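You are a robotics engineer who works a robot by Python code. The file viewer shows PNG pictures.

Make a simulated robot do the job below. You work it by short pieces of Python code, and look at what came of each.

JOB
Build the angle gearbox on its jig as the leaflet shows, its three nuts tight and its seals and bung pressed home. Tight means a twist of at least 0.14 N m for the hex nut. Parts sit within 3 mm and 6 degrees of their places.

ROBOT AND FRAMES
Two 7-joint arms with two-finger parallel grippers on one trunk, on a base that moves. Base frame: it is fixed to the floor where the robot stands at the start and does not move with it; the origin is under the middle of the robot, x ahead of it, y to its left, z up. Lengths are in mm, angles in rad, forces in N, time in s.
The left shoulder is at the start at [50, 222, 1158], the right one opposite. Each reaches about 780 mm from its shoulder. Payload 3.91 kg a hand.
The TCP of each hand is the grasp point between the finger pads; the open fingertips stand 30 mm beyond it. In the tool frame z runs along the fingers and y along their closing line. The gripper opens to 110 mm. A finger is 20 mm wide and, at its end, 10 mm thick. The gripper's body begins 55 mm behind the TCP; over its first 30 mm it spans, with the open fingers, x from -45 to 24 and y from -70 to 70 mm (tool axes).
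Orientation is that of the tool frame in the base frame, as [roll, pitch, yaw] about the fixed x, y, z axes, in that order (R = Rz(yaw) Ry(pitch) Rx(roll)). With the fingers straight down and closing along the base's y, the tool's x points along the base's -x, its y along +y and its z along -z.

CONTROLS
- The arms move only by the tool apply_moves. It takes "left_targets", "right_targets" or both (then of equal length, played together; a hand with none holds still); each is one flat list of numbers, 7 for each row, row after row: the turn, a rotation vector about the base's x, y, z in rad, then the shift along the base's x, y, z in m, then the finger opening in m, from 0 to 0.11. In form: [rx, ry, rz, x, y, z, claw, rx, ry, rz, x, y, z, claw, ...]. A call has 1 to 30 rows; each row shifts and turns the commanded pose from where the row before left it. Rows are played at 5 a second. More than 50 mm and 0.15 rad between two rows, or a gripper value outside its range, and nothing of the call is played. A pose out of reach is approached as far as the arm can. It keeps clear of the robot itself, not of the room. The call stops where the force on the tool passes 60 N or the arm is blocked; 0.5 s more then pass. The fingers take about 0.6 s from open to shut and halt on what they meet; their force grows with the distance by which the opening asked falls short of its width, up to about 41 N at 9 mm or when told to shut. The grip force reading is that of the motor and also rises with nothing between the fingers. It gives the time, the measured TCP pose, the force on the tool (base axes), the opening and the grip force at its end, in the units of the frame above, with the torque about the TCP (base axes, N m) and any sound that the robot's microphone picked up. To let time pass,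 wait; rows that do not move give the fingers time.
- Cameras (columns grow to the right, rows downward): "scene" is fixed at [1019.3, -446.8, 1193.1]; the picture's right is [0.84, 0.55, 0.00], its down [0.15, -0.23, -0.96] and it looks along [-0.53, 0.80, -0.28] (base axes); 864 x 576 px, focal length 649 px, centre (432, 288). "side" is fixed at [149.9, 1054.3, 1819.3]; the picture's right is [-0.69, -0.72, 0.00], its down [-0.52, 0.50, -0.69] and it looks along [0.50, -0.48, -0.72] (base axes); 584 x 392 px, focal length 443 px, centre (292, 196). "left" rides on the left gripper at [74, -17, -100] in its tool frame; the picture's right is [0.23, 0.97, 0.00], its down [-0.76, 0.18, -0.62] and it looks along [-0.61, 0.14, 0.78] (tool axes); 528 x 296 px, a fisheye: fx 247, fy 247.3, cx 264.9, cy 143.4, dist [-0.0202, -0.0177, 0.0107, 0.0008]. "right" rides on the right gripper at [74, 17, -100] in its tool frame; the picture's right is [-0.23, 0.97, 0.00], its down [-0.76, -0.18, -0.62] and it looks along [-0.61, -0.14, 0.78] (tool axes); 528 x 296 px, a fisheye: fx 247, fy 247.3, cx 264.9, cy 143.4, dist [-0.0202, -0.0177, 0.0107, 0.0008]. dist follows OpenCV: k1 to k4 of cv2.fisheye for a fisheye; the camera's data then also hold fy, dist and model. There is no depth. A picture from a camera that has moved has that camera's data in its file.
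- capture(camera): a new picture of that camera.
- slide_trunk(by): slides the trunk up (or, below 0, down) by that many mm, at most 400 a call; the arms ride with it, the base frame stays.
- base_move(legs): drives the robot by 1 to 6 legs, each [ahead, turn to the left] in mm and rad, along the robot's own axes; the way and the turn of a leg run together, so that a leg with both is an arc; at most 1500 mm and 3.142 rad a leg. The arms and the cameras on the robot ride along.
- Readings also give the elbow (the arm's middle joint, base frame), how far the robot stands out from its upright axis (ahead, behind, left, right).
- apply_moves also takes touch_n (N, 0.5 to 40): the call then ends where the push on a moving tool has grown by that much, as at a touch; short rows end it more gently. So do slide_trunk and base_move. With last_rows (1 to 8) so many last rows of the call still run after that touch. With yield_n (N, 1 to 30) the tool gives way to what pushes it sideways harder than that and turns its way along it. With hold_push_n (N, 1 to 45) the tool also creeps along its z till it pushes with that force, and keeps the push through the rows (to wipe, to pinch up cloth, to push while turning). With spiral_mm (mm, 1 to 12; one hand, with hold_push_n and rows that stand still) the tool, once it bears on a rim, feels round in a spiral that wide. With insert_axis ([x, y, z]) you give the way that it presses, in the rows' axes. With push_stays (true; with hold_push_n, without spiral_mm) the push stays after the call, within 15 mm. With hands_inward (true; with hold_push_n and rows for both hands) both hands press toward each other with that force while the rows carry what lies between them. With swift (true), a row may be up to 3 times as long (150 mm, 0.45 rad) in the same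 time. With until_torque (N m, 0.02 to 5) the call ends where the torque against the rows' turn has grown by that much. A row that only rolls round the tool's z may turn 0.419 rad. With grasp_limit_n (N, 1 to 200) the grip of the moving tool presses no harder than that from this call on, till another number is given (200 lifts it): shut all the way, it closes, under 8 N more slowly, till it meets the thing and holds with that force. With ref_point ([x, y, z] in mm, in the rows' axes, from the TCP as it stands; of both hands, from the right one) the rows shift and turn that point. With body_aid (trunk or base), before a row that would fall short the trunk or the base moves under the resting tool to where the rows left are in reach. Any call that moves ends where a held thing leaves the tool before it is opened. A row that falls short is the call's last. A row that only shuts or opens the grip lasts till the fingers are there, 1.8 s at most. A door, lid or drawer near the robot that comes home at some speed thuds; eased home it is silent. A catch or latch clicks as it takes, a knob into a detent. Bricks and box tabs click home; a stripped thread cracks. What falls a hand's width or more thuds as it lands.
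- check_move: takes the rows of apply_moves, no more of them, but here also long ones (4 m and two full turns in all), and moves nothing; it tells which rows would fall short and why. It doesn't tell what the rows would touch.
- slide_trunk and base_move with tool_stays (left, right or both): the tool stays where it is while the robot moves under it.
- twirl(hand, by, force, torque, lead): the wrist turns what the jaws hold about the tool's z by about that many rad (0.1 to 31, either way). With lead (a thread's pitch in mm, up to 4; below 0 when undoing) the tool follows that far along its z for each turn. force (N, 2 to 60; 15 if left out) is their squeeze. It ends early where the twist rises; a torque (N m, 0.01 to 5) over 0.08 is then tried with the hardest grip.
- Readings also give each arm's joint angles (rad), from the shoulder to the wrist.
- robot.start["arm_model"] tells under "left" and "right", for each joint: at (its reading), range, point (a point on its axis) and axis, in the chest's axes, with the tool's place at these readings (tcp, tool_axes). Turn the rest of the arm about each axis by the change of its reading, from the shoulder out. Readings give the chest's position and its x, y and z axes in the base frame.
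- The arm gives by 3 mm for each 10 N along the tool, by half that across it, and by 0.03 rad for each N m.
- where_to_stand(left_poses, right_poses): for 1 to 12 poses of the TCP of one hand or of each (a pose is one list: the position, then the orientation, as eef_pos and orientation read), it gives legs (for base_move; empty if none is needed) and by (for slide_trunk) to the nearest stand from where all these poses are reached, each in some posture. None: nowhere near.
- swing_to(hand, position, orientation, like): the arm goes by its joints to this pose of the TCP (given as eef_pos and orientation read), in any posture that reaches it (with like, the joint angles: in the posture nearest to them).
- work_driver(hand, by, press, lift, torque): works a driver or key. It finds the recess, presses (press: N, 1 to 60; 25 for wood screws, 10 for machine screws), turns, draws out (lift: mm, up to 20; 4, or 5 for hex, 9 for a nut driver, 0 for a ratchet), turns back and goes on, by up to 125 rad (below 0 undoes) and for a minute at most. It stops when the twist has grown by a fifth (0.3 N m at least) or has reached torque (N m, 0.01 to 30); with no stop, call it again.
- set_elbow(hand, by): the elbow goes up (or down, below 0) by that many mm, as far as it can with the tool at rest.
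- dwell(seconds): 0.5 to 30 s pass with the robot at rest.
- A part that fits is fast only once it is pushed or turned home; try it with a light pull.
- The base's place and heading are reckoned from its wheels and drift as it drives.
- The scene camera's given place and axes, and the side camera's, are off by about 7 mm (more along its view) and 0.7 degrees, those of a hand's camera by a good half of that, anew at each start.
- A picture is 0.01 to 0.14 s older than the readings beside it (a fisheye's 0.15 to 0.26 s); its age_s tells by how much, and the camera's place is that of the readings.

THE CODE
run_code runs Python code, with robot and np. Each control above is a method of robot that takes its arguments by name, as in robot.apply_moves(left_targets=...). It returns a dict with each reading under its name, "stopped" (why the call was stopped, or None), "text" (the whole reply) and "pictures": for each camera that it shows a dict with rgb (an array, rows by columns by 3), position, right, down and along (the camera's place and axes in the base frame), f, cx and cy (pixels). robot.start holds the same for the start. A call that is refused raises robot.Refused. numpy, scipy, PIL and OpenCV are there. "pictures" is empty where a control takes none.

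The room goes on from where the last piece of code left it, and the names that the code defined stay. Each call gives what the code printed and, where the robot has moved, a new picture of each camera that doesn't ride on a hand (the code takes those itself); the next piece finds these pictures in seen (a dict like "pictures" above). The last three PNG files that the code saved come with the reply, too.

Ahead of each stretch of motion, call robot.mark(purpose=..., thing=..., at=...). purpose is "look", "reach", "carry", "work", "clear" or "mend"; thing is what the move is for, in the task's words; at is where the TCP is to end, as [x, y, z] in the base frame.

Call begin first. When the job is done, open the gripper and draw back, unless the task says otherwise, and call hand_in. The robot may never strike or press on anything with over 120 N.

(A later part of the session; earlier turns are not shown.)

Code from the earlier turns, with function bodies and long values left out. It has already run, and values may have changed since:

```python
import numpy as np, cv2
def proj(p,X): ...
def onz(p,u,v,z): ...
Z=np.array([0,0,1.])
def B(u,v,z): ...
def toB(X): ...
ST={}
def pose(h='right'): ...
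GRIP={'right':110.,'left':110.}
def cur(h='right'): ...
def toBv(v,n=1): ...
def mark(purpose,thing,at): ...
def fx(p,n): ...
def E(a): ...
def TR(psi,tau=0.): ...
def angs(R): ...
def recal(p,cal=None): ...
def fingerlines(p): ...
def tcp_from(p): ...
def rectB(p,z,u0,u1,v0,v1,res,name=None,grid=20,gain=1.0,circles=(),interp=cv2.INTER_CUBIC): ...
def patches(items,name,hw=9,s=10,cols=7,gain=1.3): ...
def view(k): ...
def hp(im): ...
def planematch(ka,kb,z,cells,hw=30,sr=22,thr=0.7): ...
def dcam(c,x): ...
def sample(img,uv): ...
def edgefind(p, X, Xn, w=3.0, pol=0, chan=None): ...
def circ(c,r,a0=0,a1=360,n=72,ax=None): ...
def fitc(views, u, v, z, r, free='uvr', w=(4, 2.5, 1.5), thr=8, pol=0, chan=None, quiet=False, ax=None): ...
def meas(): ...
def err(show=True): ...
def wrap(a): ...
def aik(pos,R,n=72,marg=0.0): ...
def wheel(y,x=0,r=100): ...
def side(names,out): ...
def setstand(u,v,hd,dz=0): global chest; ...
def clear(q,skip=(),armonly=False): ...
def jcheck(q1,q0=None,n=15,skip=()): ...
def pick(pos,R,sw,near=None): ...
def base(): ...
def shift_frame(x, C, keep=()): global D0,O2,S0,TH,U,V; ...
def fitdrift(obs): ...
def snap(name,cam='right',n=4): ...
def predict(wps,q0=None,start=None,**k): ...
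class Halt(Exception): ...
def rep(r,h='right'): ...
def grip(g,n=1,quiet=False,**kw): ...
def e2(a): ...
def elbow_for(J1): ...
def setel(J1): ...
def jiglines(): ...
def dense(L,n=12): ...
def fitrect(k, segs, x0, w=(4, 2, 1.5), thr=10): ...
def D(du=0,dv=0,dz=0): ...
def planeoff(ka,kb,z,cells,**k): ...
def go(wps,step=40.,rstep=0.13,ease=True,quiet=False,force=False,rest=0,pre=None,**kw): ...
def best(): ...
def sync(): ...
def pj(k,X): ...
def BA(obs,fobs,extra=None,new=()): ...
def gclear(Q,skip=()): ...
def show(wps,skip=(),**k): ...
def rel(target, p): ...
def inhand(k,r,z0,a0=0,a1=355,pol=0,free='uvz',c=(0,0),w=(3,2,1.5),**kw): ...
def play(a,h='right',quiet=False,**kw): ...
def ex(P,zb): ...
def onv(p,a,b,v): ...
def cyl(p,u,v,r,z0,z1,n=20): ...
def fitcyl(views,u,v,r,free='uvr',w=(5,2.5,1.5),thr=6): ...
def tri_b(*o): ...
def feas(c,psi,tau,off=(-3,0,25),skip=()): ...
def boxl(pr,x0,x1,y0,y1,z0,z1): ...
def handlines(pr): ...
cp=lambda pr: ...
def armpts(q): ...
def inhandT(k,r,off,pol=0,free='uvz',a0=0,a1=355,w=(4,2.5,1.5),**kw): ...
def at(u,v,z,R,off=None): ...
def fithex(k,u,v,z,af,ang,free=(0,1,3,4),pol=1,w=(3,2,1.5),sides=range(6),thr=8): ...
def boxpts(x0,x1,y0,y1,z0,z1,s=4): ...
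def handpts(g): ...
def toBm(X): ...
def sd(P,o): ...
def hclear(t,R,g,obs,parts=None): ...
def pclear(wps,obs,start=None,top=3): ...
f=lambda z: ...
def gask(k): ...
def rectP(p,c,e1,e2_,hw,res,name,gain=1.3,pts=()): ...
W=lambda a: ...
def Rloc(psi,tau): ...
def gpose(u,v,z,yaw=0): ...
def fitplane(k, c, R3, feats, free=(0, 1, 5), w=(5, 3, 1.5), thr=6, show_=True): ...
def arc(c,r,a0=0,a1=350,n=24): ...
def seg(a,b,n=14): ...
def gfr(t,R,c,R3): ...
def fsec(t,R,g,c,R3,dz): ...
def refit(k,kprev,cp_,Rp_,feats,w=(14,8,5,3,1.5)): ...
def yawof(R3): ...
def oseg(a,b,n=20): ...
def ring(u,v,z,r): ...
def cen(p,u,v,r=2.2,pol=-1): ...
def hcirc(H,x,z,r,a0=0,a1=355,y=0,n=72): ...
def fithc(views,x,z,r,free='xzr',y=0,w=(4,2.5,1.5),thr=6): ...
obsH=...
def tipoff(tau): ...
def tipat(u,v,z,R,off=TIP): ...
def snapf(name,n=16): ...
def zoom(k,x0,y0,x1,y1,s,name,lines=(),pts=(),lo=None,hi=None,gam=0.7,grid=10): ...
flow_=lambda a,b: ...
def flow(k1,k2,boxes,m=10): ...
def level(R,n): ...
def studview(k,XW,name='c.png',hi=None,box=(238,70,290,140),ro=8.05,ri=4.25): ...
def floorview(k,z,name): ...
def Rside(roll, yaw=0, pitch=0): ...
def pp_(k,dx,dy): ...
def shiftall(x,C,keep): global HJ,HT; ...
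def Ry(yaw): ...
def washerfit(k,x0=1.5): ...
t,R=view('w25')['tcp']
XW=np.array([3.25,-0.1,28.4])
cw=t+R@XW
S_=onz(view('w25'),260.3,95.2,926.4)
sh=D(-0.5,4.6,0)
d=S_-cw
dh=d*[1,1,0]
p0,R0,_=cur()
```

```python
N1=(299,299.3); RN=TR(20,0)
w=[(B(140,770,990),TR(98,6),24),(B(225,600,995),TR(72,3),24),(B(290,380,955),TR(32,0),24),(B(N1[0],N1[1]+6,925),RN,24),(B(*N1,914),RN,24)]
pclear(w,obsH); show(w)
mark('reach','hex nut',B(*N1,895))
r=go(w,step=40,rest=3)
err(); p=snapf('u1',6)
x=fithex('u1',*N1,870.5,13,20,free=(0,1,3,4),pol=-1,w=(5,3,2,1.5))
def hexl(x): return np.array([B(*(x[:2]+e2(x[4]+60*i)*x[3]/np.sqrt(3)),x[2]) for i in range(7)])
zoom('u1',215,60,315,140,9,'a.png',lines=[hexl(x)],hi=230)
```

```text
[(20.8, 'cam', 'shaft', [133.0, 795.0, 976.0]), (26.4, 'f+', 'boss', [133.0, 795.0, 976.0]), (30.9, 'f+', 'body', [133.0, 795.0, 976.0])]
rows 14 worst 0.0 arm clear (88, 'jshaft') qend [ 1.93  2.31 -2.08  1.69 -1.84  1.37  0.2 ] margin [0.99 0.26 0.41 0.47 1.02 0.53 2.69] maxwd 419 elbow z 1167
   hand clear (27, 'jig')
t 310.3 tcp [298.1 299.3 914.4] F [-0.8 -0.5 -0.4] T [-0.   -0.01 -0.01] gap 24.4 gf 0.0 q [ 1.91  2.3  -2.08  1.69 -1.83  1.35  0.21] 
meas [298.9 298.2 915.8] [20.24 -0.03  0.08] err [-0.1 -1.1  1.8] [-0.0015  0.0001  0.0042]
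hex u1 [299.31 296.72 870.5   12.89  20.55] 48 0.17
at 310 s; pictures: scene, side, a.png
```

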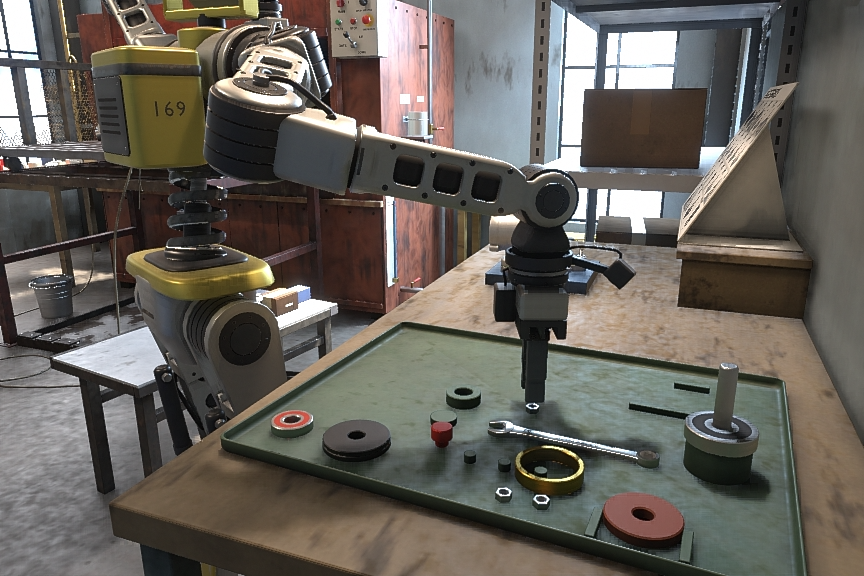

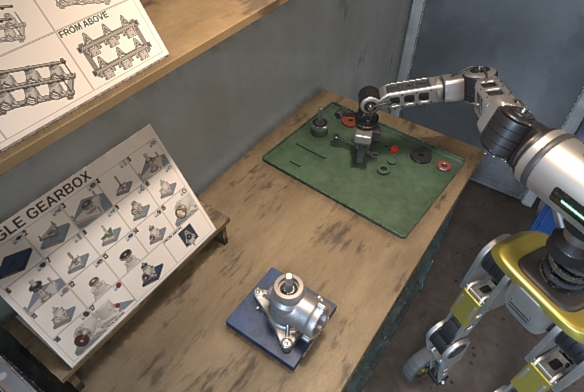

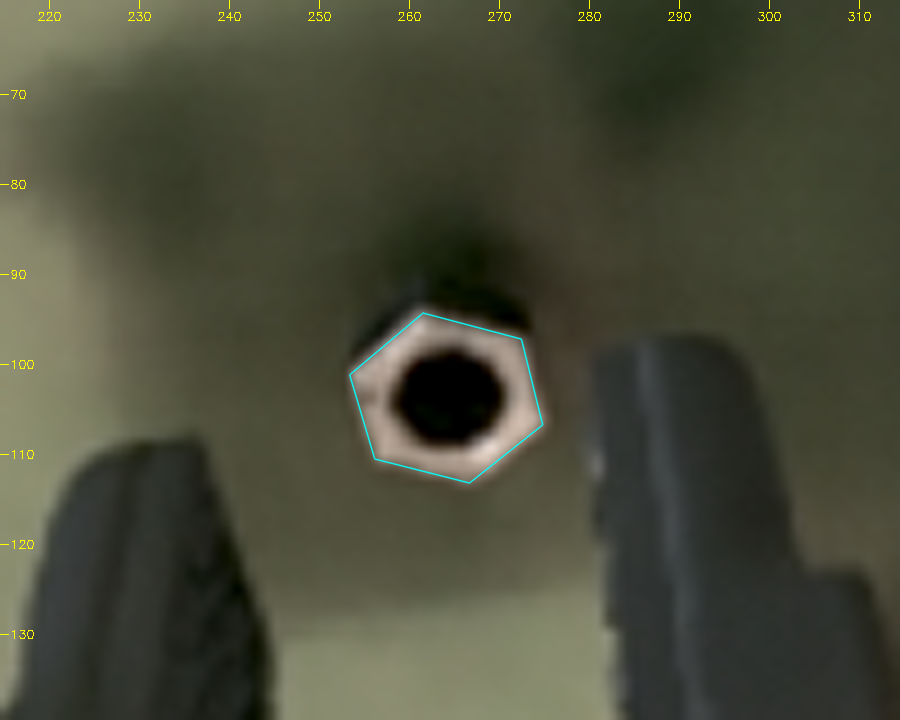

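```python
r=go([(B(299.2,297.4,895.5),RN,19)],step=7,rest=2,touch_n=4)
err(); p=snapf('u2',6); t,R=p['tcp']
x=fithex('u2',x[0],x[1],870.5,12.9,20.5,free=(0,1,2,4),pol=-1,w=(5,3,2,1.5)); print(R.T@(B(*x[:3])-t))
x=fithex('u2',x[0],x[1],870.5+(t[2]-pose()[0][2])/2,12.9,20.5,free=(0,1,4),pol=-1,w=(5,3,2,1.5)); print(R.T@(B(*x[:3])-t))
zoom('u2',215,70,315,150,9,'a.png',lines=[hexl(x)],hi=230)
```

```text
t 312.0 tcp [299.4 298.5 895.2] F [-1.2 -0.3 -1.1] T [0.02 0.03 0.01] gap 19.5 gf 0.0 q [ 1.94  2.29 -2.14  1.66 -1.84  1.31  0.2 ] 
meas [297.8 296.3 895.3] [20.23 -0.09  0.03] err [-1.4 -1.1 -0.2] [-0.001   0.0013  0.0039]
hex u2 [296.95 296.29 868.82  12.9   19.96] 48 0.2
[-0.74818755 -0.24560664 26.48414563]
hex u2 [298.08 296.41 870.55  12.9   18.77] 48 0.17
[ 0.35224429  0.03456811 24.75231173]
at 312 s; pictures: scene, side, a.png
```

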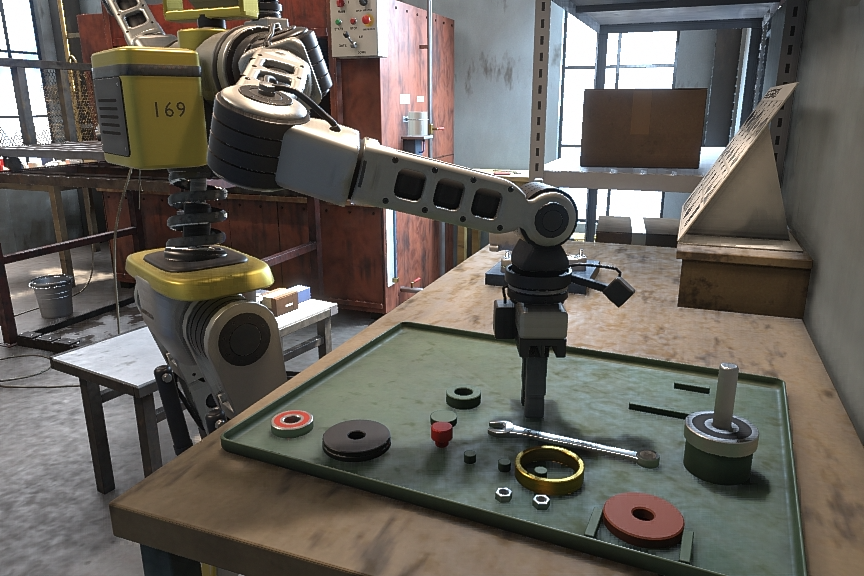

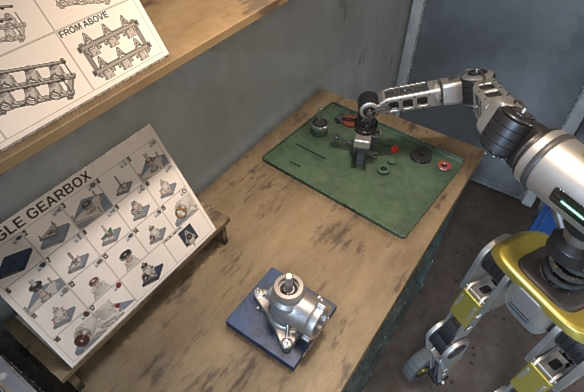

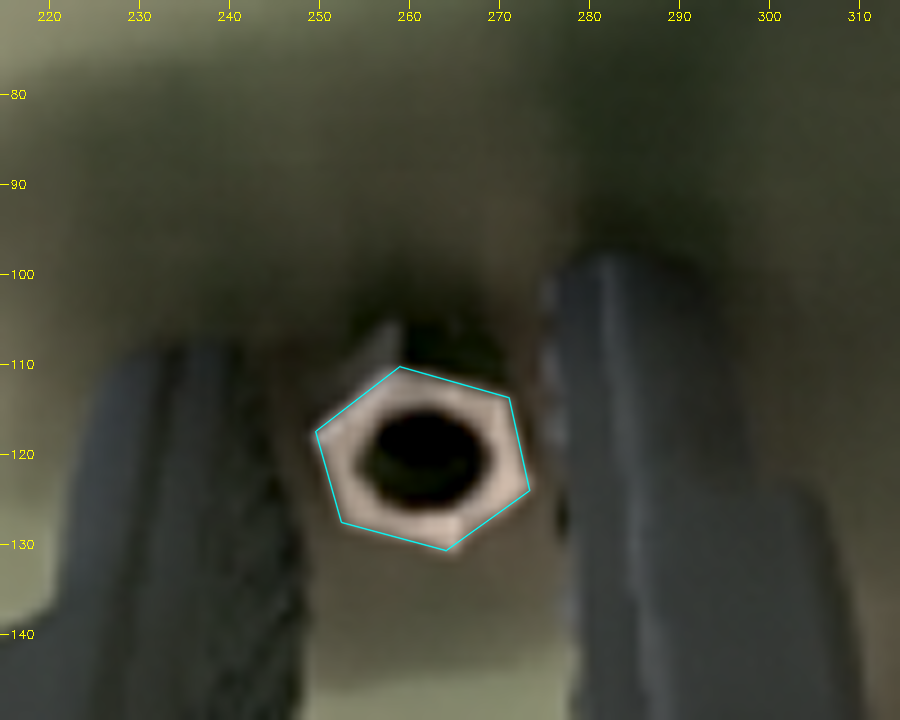

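```python
r=play([[0,0,0,0,0,0,0.007]]*2)
XN=np.array([0.2,-0.2,24.8]); sA=(259.8,877.8); RA=TR(42,0)
p0,R0,_=cur()
w=[(p0+Z*25,R0),(B(320,430,975),TR(26,0)),(B(310,720,1000),TR(38,0)),(B(268,862,998),RA),(tipat(*sA,958,RA,XN),RA),(tipat(*sA,946,RA,XN),RA)]
pclear(w,obsH); q,st=show(w)
print([(psi,)+hclear(B(*sA,944),TR(psi,0),20,obsH)[0] for psi in(-50,-45,-40,-30,0,30,40,45,50)])
mark('carry','hex nut',tipat(*sA,931,RA,XN))
r=go(w,step=40,rest=3)
err(); p=snapf('u3'); studview('u3',XN,box=(235,70,295,140),ro=7.4,ri=4.15)
```

```text
t 312.8 tcp [299.4 298.4 895.1] F [-0.6 -0.2  0. ] T [ 0.01 -0.02  0.01] gap 12.5 gf 22.0 q [ 1.94  2.29 -2.14  1.66 -1.84  1.31  0.2 ] 
[(13.0, 'body', 'neck', [260.0, 878.0, 971.0]), (18.2, 'box', 'neck', [260.0, 878.0, 971.0]), (18.3, 'f-', 'port', [260.0, 878.0, 971.0])]
rows 18 worst 0.3 arm clear (56, 'jshaft') qend [ 1.58  0.44 -2.07  0.66 -1.16  1.28  0.51] margin [0.96 0.26 0.35 0.63 1.04 0.52 2.32] maxwd 567 elbow z 1171
   hand clear (12, 'jig')
[(-50, 3.2, 'body', 'neck'), (-45, 8.7, 'body', 'neck'), (-40, 13.7, 'body', 'cone'), (-30, 10.5, 'box', 'neck'), (0, 13.0, 'box', 'neck'), (30, 10.8, 'box', 'neck'), (40, 12.8, 'body', 'neck'), (45, 7.5, 'body', 'neck'), (50, 2.1, 'body', 'neck')]
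t 317.1 tcp [261.8 879.1 968.2] F [ 0.2 -0.4  0.4] T [0.03 0.02 0.  ] gap 12.5 gf 22.4 q [ 1.54  0.44 -1.96  0.63 -1.26  1.31  0.5 ] 
meas [261.6 877.5 968.3] [42.23  0.11  0.01] err [ 1.8 -0.  -2.5] [ 0.0011 -0.0015  0.004 ]
held [261.7 877.8 943.5] px below [[261.5 106.3]] [[261.6  95.7]] z other -0.1
at 317 s; pictures: scene, side, c.png
```

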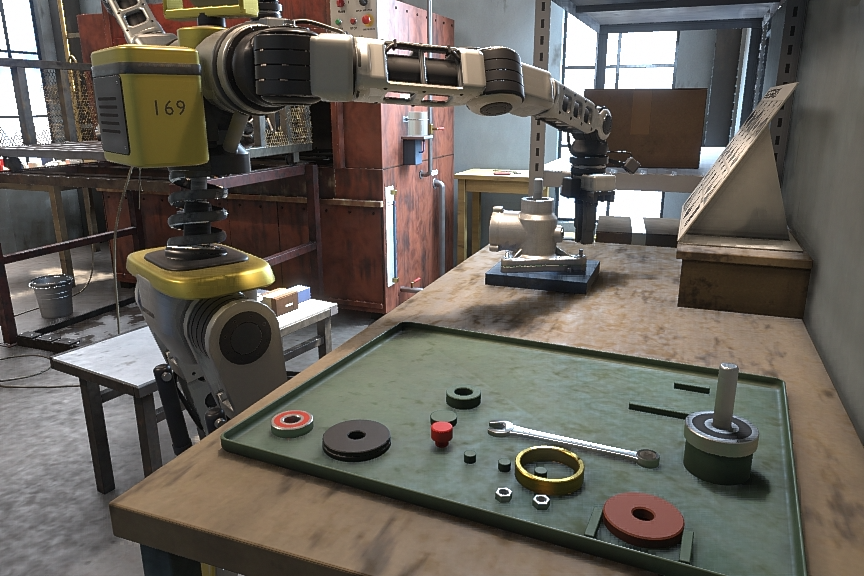

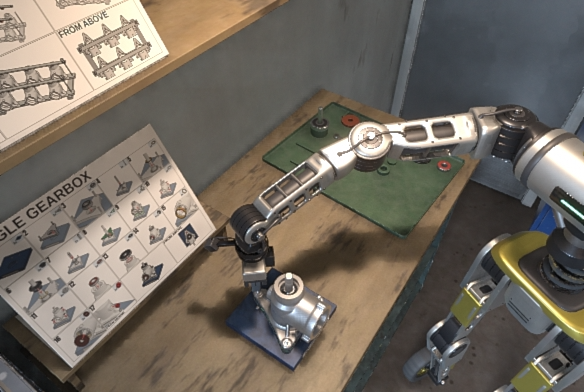

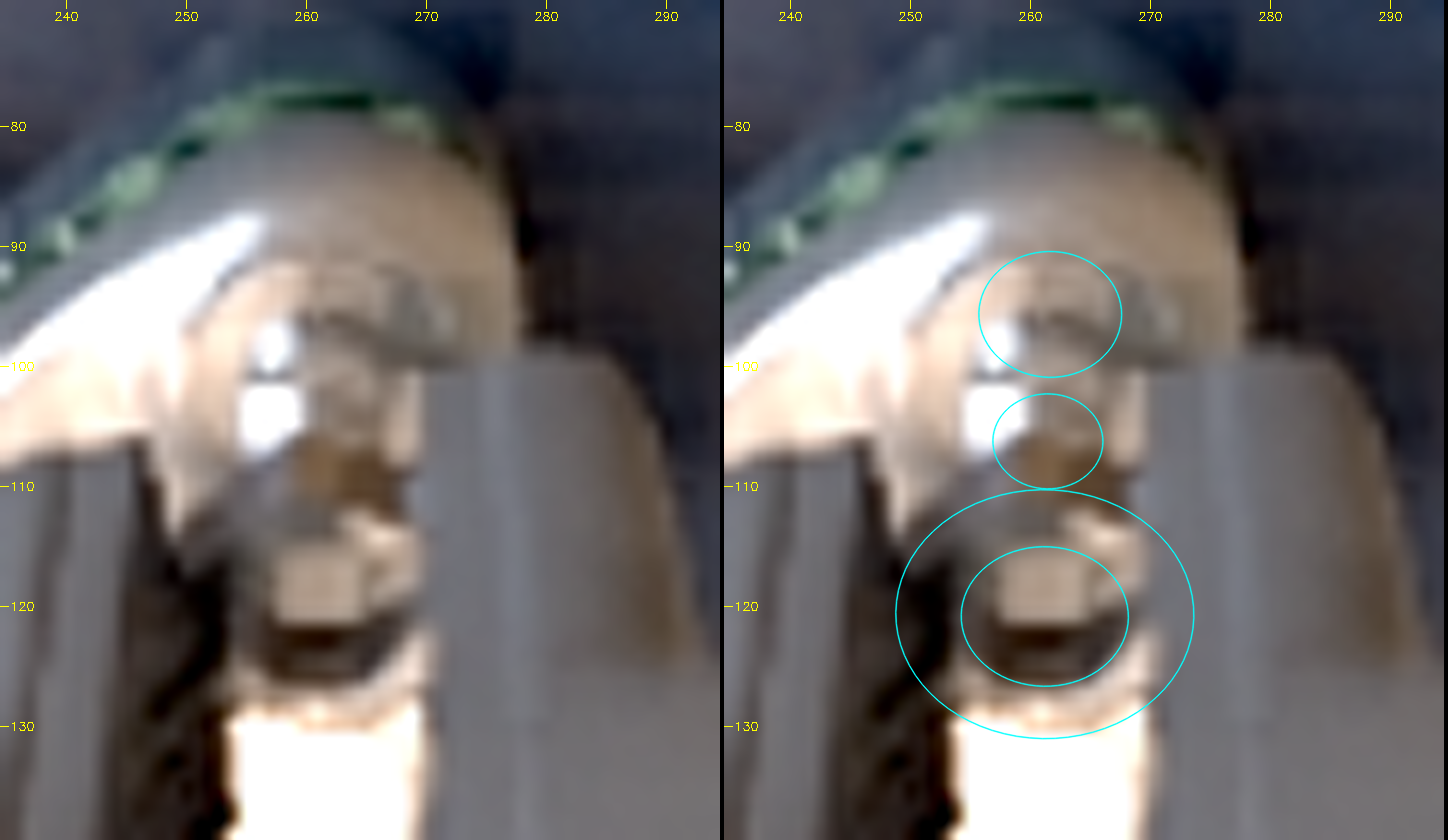

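```python
t,R=view('u3')['tcp']; cw=t+R@XN
S_=onz(view('u3'),260.8,101.1,912.6); print(toB(S_),toB(cw))
p0,R0,_=cur(); d=S_-cw; d[2]=0
tgt=p0+d+D(1.0,0,0); tgt[2]=935.5+24.8+1
r=go([(tgt,R0)],step=4,rest=2)
err(); p=snapf('u4'); 
def nutview(k,XN,box=(235,75,295,140),hi=None):
    t,R=view(k)['tcp']; cw=t+R@XN; w_=np.array([cw[0],cw[1],912.6])
    hx=np.array([t+R@(XN+np.array([np.cos(a),np.sin(a),0])*7.45) for a in np.radians(np.arange(0,361,60))])
    zoom(k,*box,12,'a.png',hi=hi); zoom(k,*box,12,'b.png',hi=hi,lines=[hx,circ(cw,4.15),circ(w_,8),circ(w_,3.7)])
    side(['a.png','b.png'],'c.png'); print('held',toB(cw),'px washer',proj(view(k),w_).round(1),'z other',round(pose()[0][2]-t[2],1))
nutview('u4',XN)
```

```text
[258.3 876.6 912.6] [261.7 877.8 943.5]
t 318.2 tcp [259.3 876.5 958.9] F [-0.7 -0.9 -0.1] T [ 0.01 -0.    0.01] gap 12.5 gf 22.6 q [ 1.52  0.45 -1.96  0.65 -1.26  1.29  0.52] 
meas [258.5 876.  958.8] [42.18  0.03 -0.06] err [ 1.  -0.3 -2.5] [0.0012 0.0004 0.0032]
held [258.5 876.3 934. ] px washer [[261.5 103.3]] z other 0.1
at 318 s; pictures: scene, side, c.png
```

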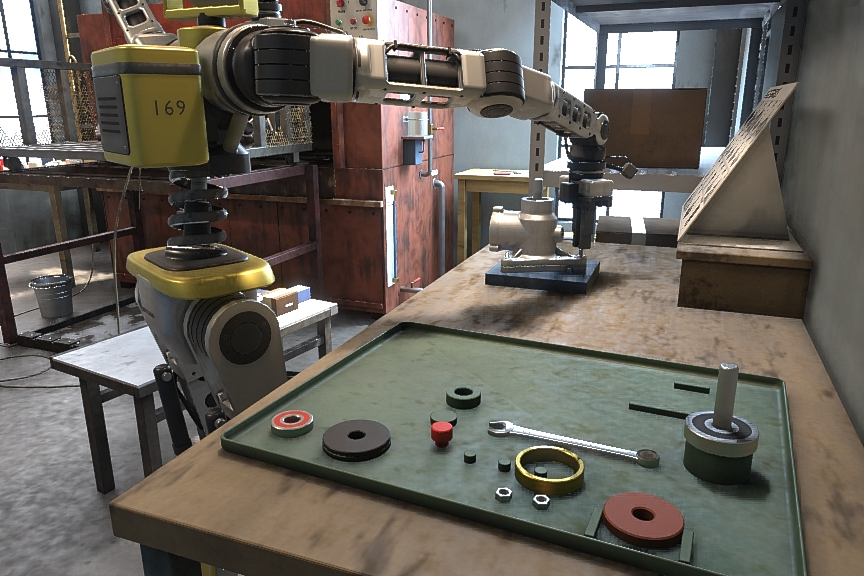

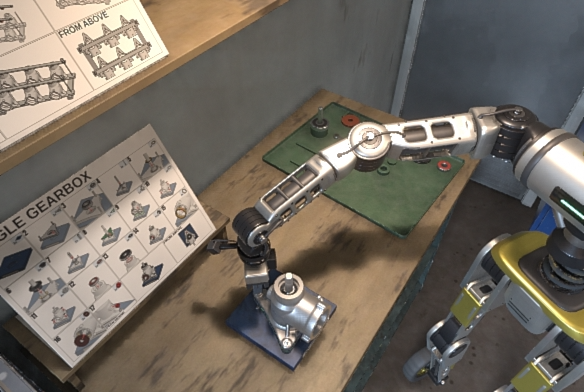

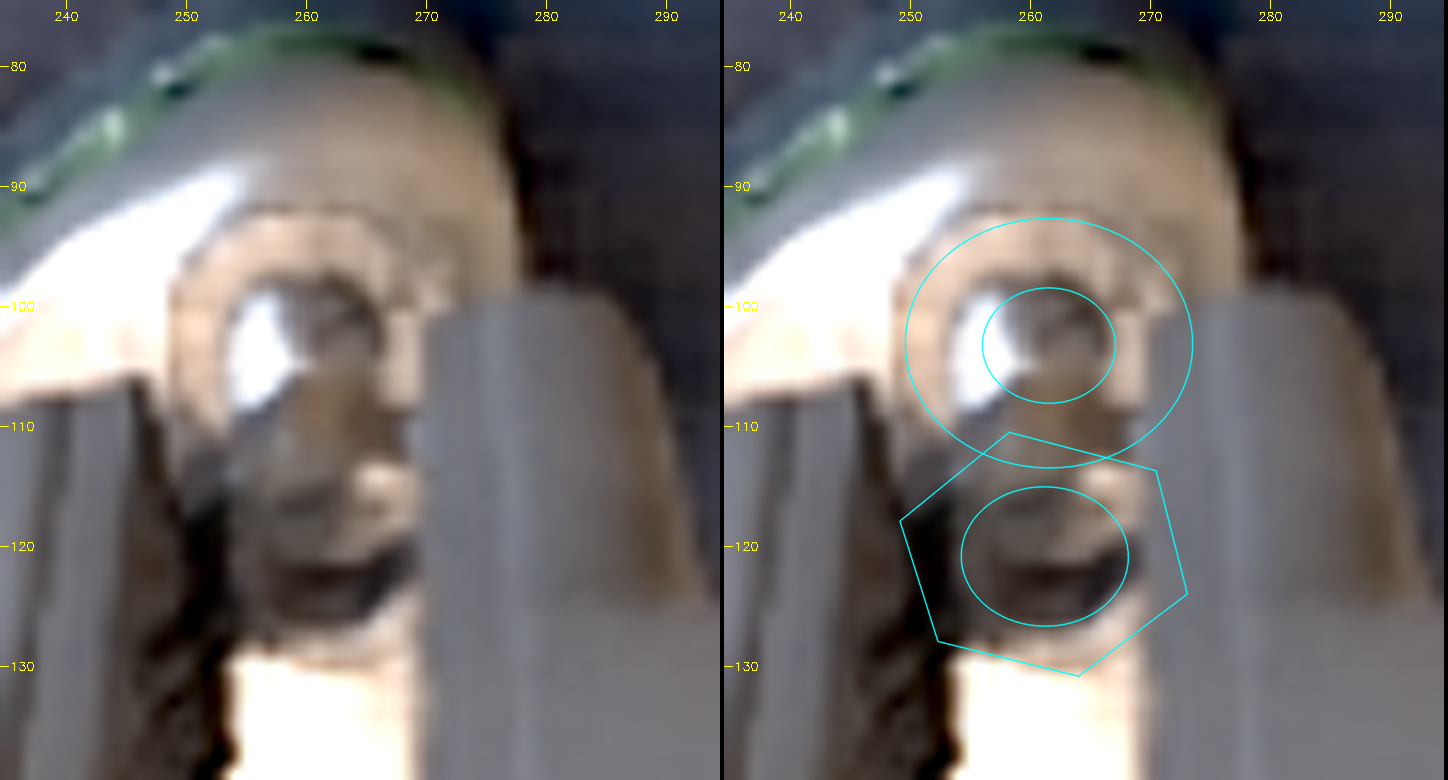

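```python
p0,R0,_=cur(); sh=E(119)*0.9
r=go([(p0+sh-Z*0.3,R0),(p0+sh-Z*13,R0)],step=1.3,ease=False,touch_n=3)
err(); p=snapf('u5'); nutview('u5',XN)
```

```text
t 321.6 tcp [258.5 877.2 949.4] F [-0.1 -0.5 -1.5] T [-0.03 -0.02  0.03] gap 12.5 gf 22.7 q [ 1.5   0.44 -1.96  0.63 -1.26  1.28  0.51] stopped in row 14 (right hand): the force on the tool changed by as much as was asked; the commanded pose now lies on the row's line, as far along as the tool got
meas [257.2 876.  950.1] [42.19 -0.09 -0.05] err [ 0.1 -1.   0.7] [-0.0004  0.0017  0.0034]
held [257.2 876.3 925.3] px washer [[261.4 109.9]] z other -0.7
at 322 s; pictures: scene, side, c.png
```

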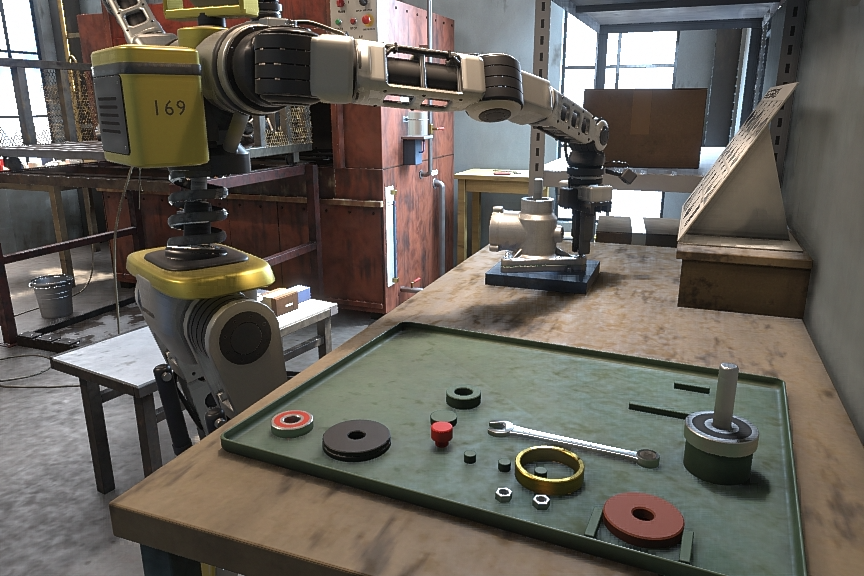

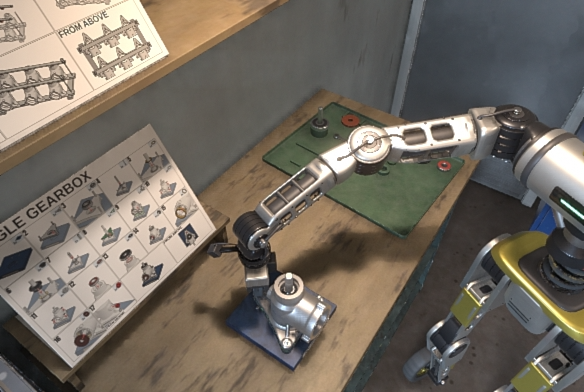

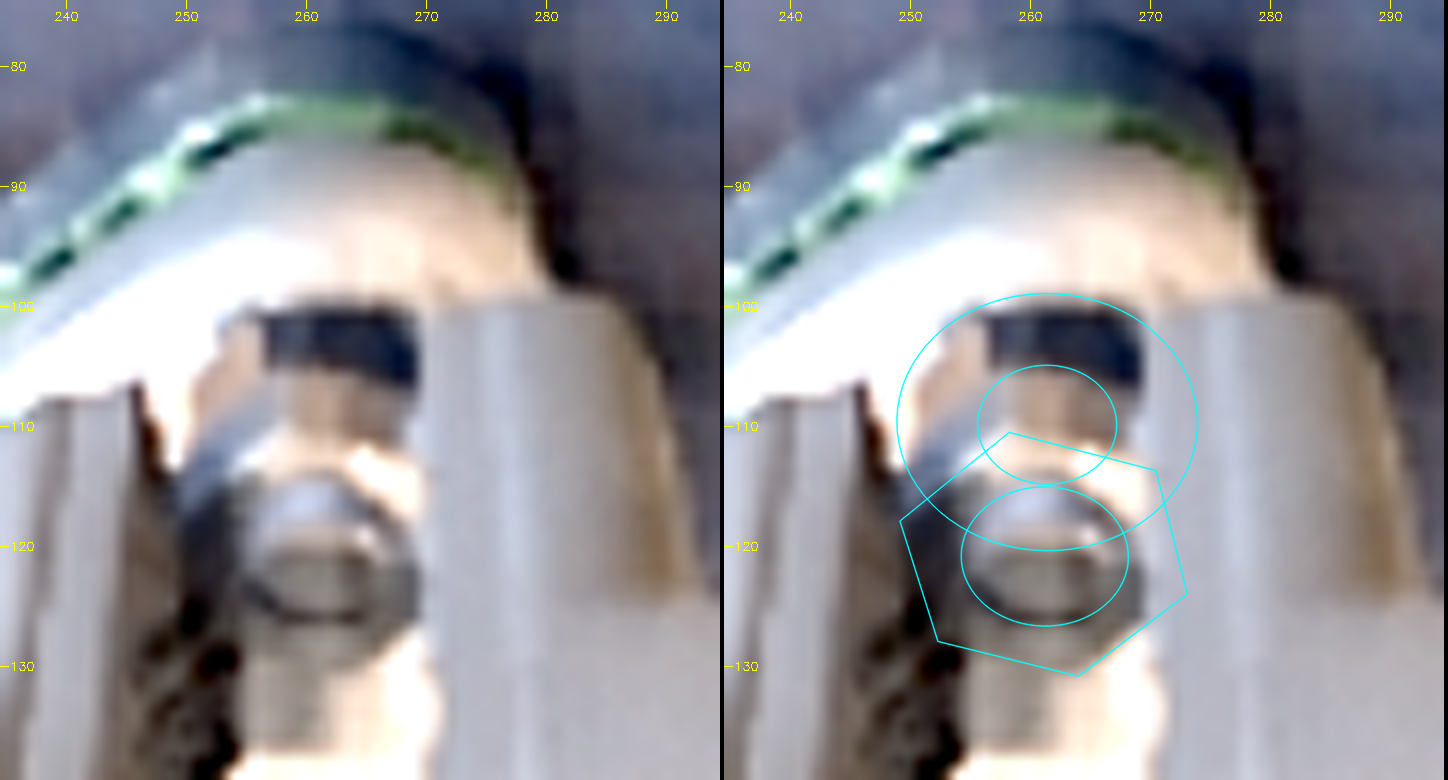

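```python
mark('work','hex nut',pose()[0])
z0=best()[0][2]
g=GRIP['right']/1000
r=play([[0,0,0,0,0,0,g]]*3+[[0,0,-np.radians(12),0,0,0,g]]*7+[[0,0,0,0,0,0,g]],hold_push_n=4,until_torque=0.1)
print(r['text'].split('\n')[-2:]); print('dz',best()[0][2]-z0,angs(pose()[1]))
p=snapf('u6'); nutview('u6',XN)
```

```text
t 324.0 tcp [257.7 878.4 947.6] F [ 1.7 -1.2  3.5] T [-0.   -0.09  0.  ] gap 12.5 gf 22.0 q [ 1.52  0.43 -2.    0.64 -1.22  1.26  1.97] 
['chest axes: [[0.3234, 0.9462, 0.0001], [-0.9462, 0.3234, 0.0], [0.0, -0.0001, 1.0]]', 'stops so far: 1']
dz -1.7225555310334357 (np.float64(-41.83), np.float64(-0.11), np.float64(-0.21))
held [258.1 877.6 923.7] px washer [[261.4 111.2]] z other -0.9
at 324 s; pictures: scene, side, c.png
```

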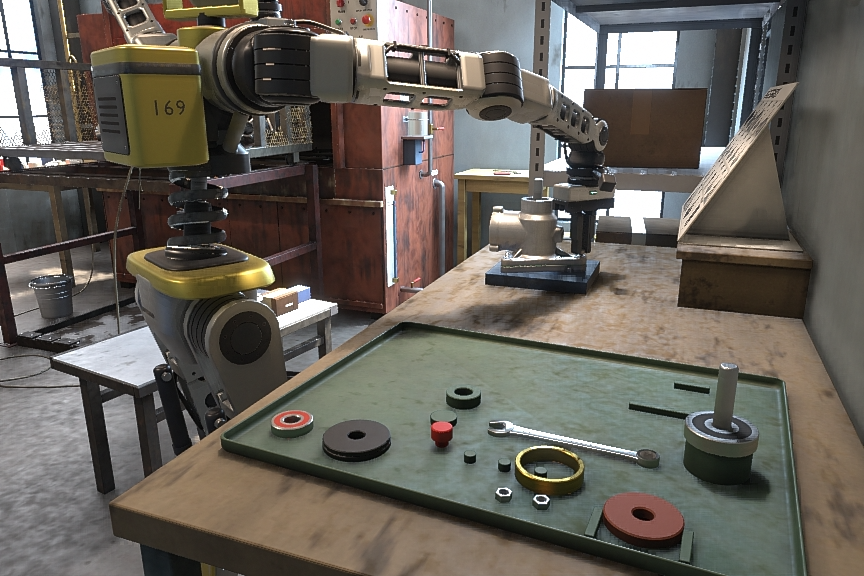

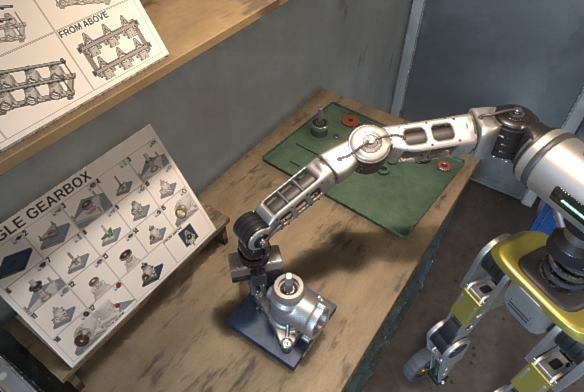

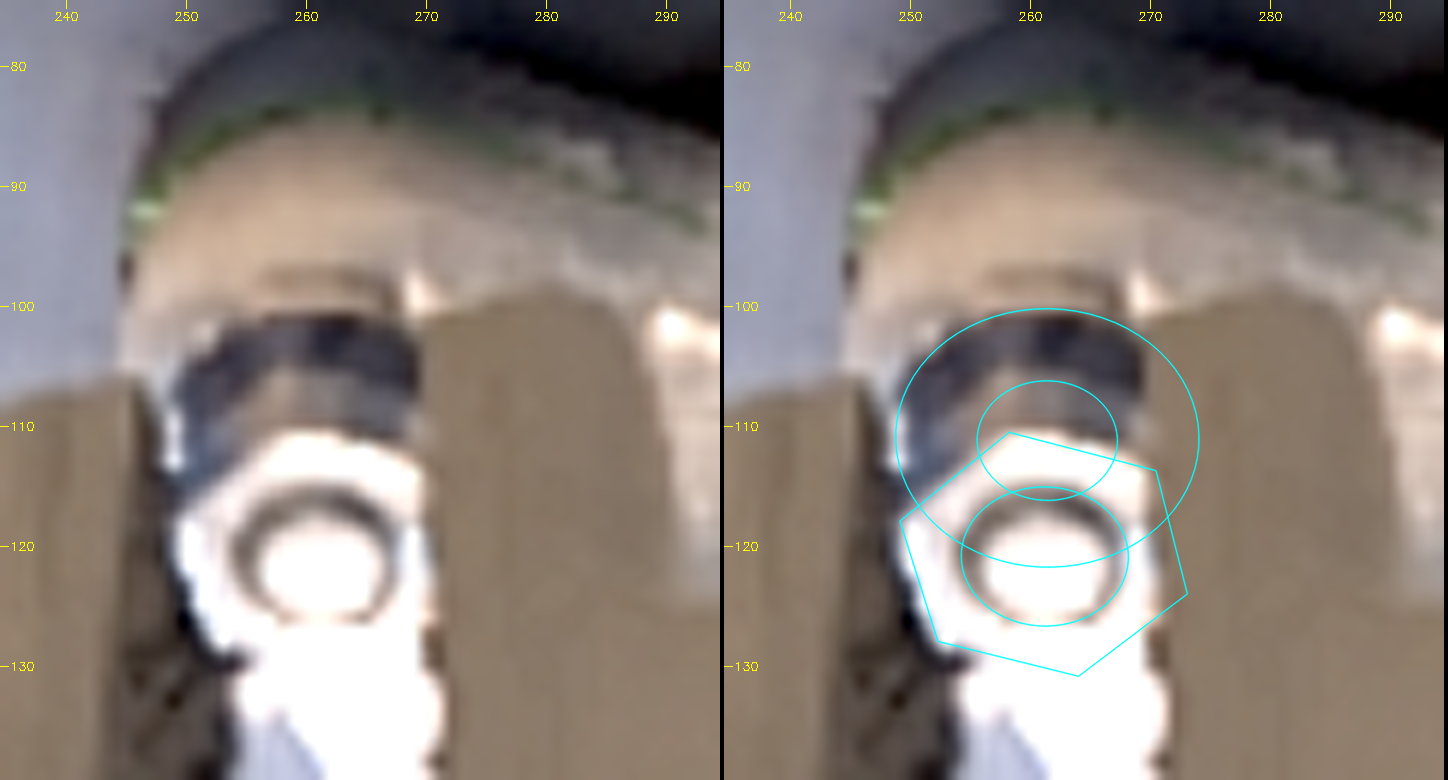

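```python
def zrows(ang,g,n=None,dz=0):
    n=n or int(np.ceil(abs(np.radians(ang))/0.41)); ax=-cur()[1][:,2]*0+Z
    return [[*(ax*np.radians(ang)/n),0,0,dz/1000/n,g/1000]]*n
def stroke(back,fwd,gs=9,dz=-0.33,tq=0.1,go_=19,n=None):
    rows=[[0,0,0,0,0,0,go_/1000]]+zrows(back,go_)+[[0,0,0,0,0,dz/1000,gs/1000]]+zrows(-fwd,gs,n)
    r=play(rows,quiet=True,until_torque=tq); p,R=pose()
    print('t',ST['clock'],toB(p),round(angs(R)[0],1),'F',toBv(ST['right_wrist_force']),'Tz',ST['right_wrist_torque'][2],'gap',ST['right_finger_gap'],'gf',ST['right_grip_force'],r['stopped'],[l for l in r['text'].split('\n') if 'sound' in l or 'heard' in l])
    return r
sync()
r=stroke(88,93)
p=snapf('u7',8); nutview('u7',XN)
```

```text
t 327.1 [257.4 878.8 945.3] -46.9 F [ 0.4  2.6 -0.3] Tz 0.03 gap 13.8 gf 22.3 None []
held [256.7 876.8 920.1] px washer [[261.3 114.2]] z other 0.4
at 327 s; pictures: scene, side, c.png
```

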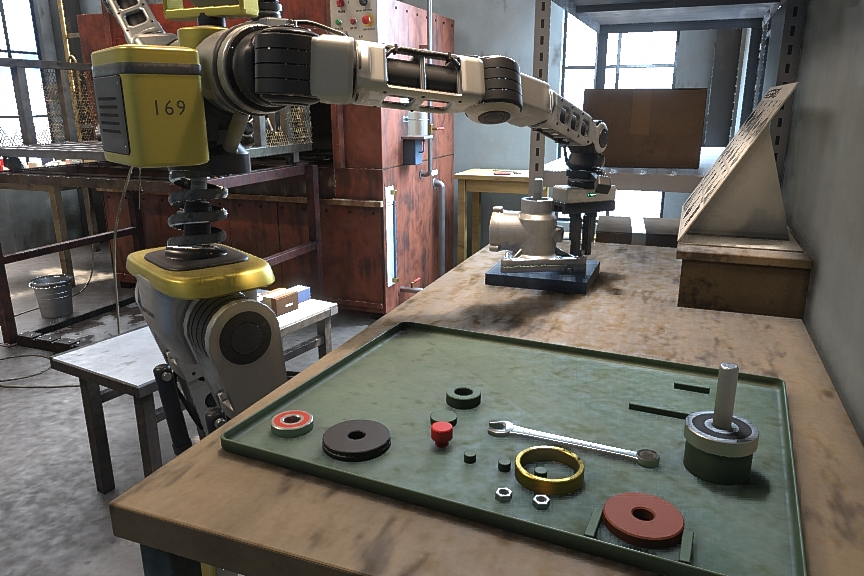

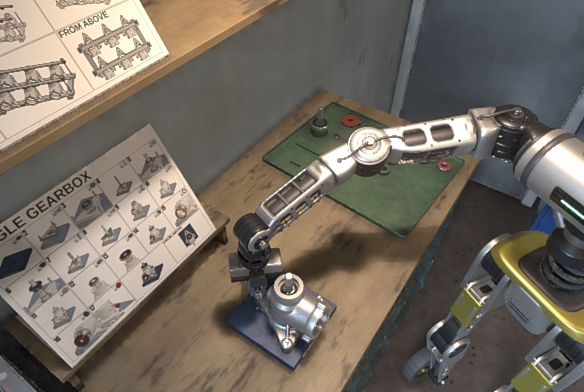

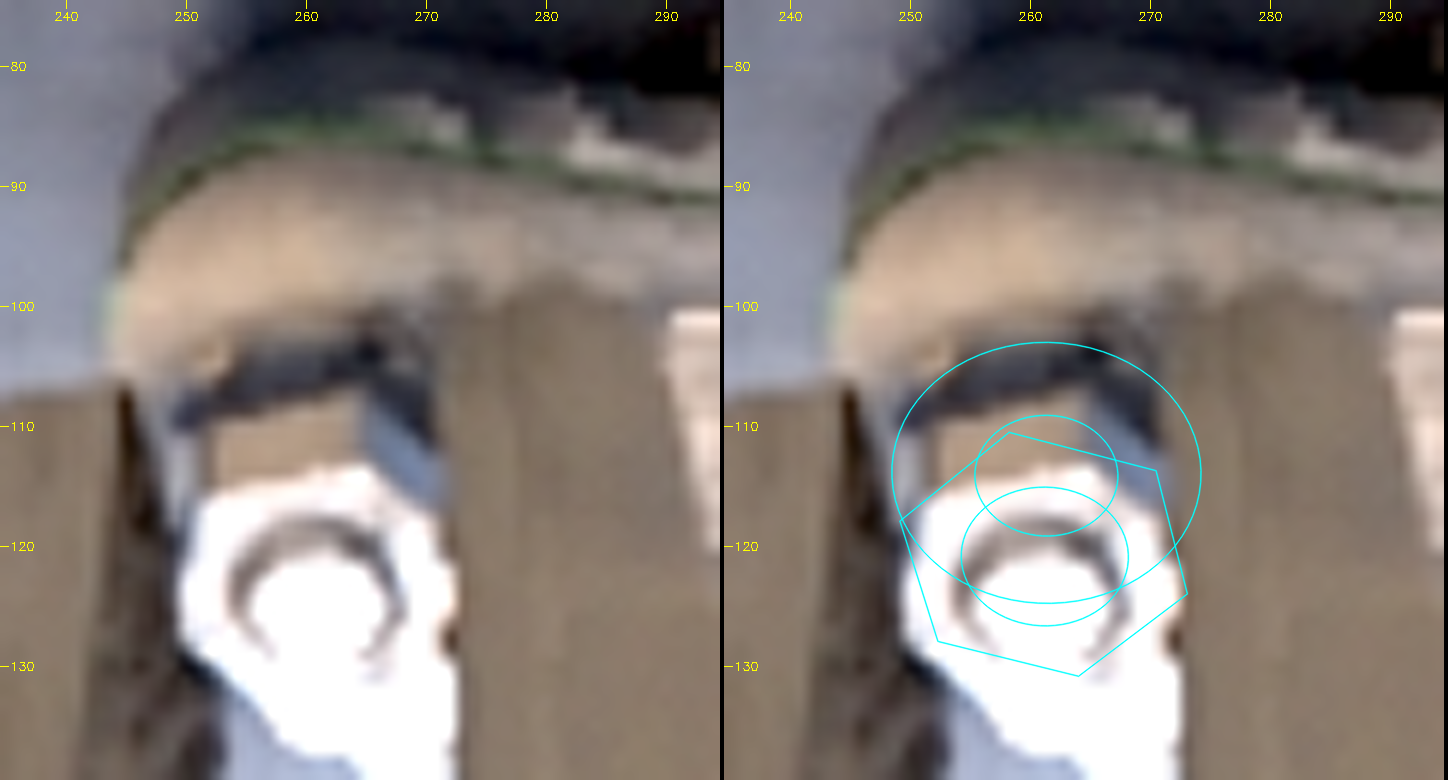

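```python
for i in range(6):
    r=stroke(93,93,dz=-0.05)
    if r['stopped'] or abs(ST['right_wrist_torque'][2])>0.09 or np.linalg.norm(ST['right_wrist_force'])>8: break
p=snapf('u8',8); nutview('u8',XN,hi=255)
```

```text
t 330.2 [257.4 878.5 945.1] -46.9 F [-1.   1.3  0.3] Tz 0.01 gap 12.4 gf 13.9 None []
t 333.6 [257.8 878.3 944.8] -47.2 F [3.2 1.1 1.5] Tz 0.03 gap 13.5 gf 20.3 None []
t 336.7 [257.3 878.4 944.4] -46.9 F [-0.5  3.3  0. ] Tz -0.02 gap 12.4 gf 18.2 None []
t 340.0 [257.5 878.4 944.6] -47.0 F [ 2.1 -2.1 -0.3] Tz 0.01 gap 14.2 gf 21.5 None []
t 343.2 [256.9 878.2 944.2] -47.0 F [-0.2  3.3  0.2] Tz -0.01 gap 12.5 gf 13.6 None []
t 347.4 [257.6 877.9 944.3] -46.8 F [-0.6 -0.2  2.3] Tz -0.01 gap 13.9 gf 20.6 None []
held [256.7 878.1 920.3] px washer [[261.3 114. ]] z other -0.8
at 347 s; pictures: scene, side, c.png
```

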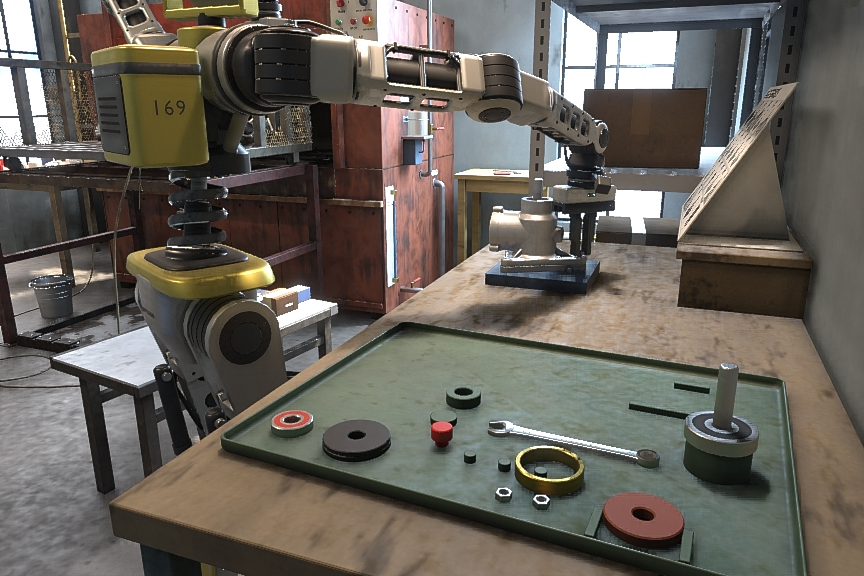

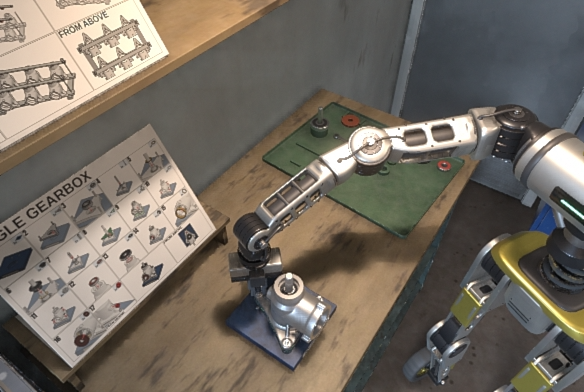

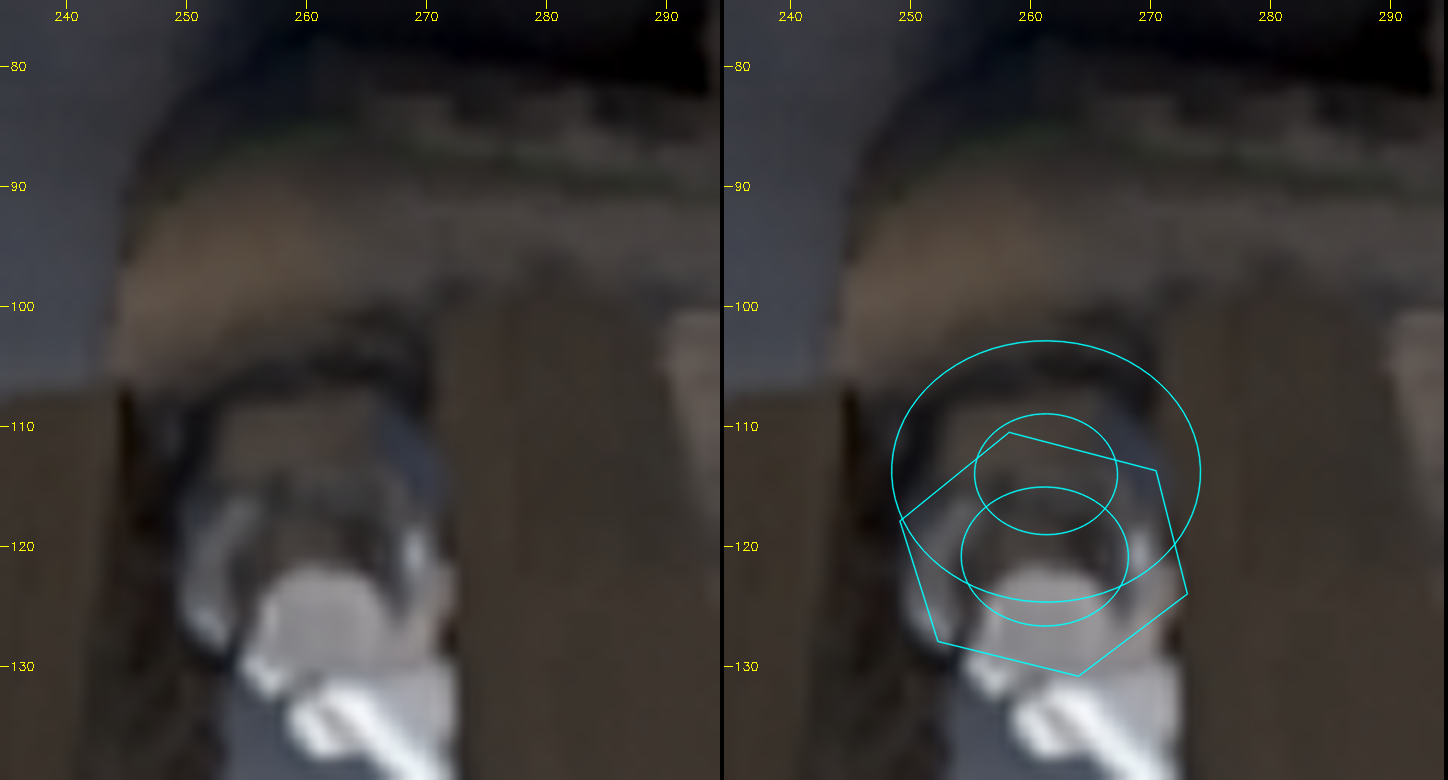

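```python
zoom('u7',240,92,282,138,16,'a.png',lo=20,hi=150,gam=0.8); zoom('u8',240,92,282,138,16,'b.png',lo=20,hi=150,gam=0.8); side(['a.png','b.png'],'c.png')
flow('u7','u8',[(240,78,290,100)])
print(r['text'])
```

```text
[(-0.22, -0.32, 0.97)]
clock: 347.4
left_eef_pos: [-48.5, 600.7, 1261.2]
left_orientation: [-3.141, 0.002, -1.901]
left_wrist_force: [0.8, 0.5, 0.0]
left_wrist_torque: [0.02, 0.04, -0.02]
left_finger_gap: 109.9
left_grip_force: 0.0
left_joint angles: [0.103, 2.178, 0.419, 2.131, -0.784, 1.628, -2.454]
left_elbow: [-286.7, 436.0, 1421.0]
right_eef_pos: [617.4, 713.7, 944.3]
right_orientation: [-3.141, 0.005, -0.655]
right_wrist_force: [-0.6, -0.3, 2.3]
right_wrist_torque: [-0.08, 0.04, -0.01]
right_finger_gap: 13.9
right_grip_force: 20.6
right_joint angles: [1.503, 0.424, -1.995, 0.62, -1.225, 1.258, 2.051]
right_elbow: [550.8, 444.7, 1215.4]
right joints allow a turn about the tool's z of: [0.873, -5.061]
trunk travel left (down, up): [-485.0, -2.0]
robot x, y, heading: [137.4, 242.3, 1.242]
stands out: [664.0, 293.0, 537.0, 394.0]
chest position: [136.5, 241.6, 1243.3]
chest axes: [[0.3235, 0.9462, 0.0002], [-0.9462, 0.3235, -0.0001], [-0.0002, -0.0001, 1.0]]
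stops so far: 1
at 347 s; pictures: c.png
```

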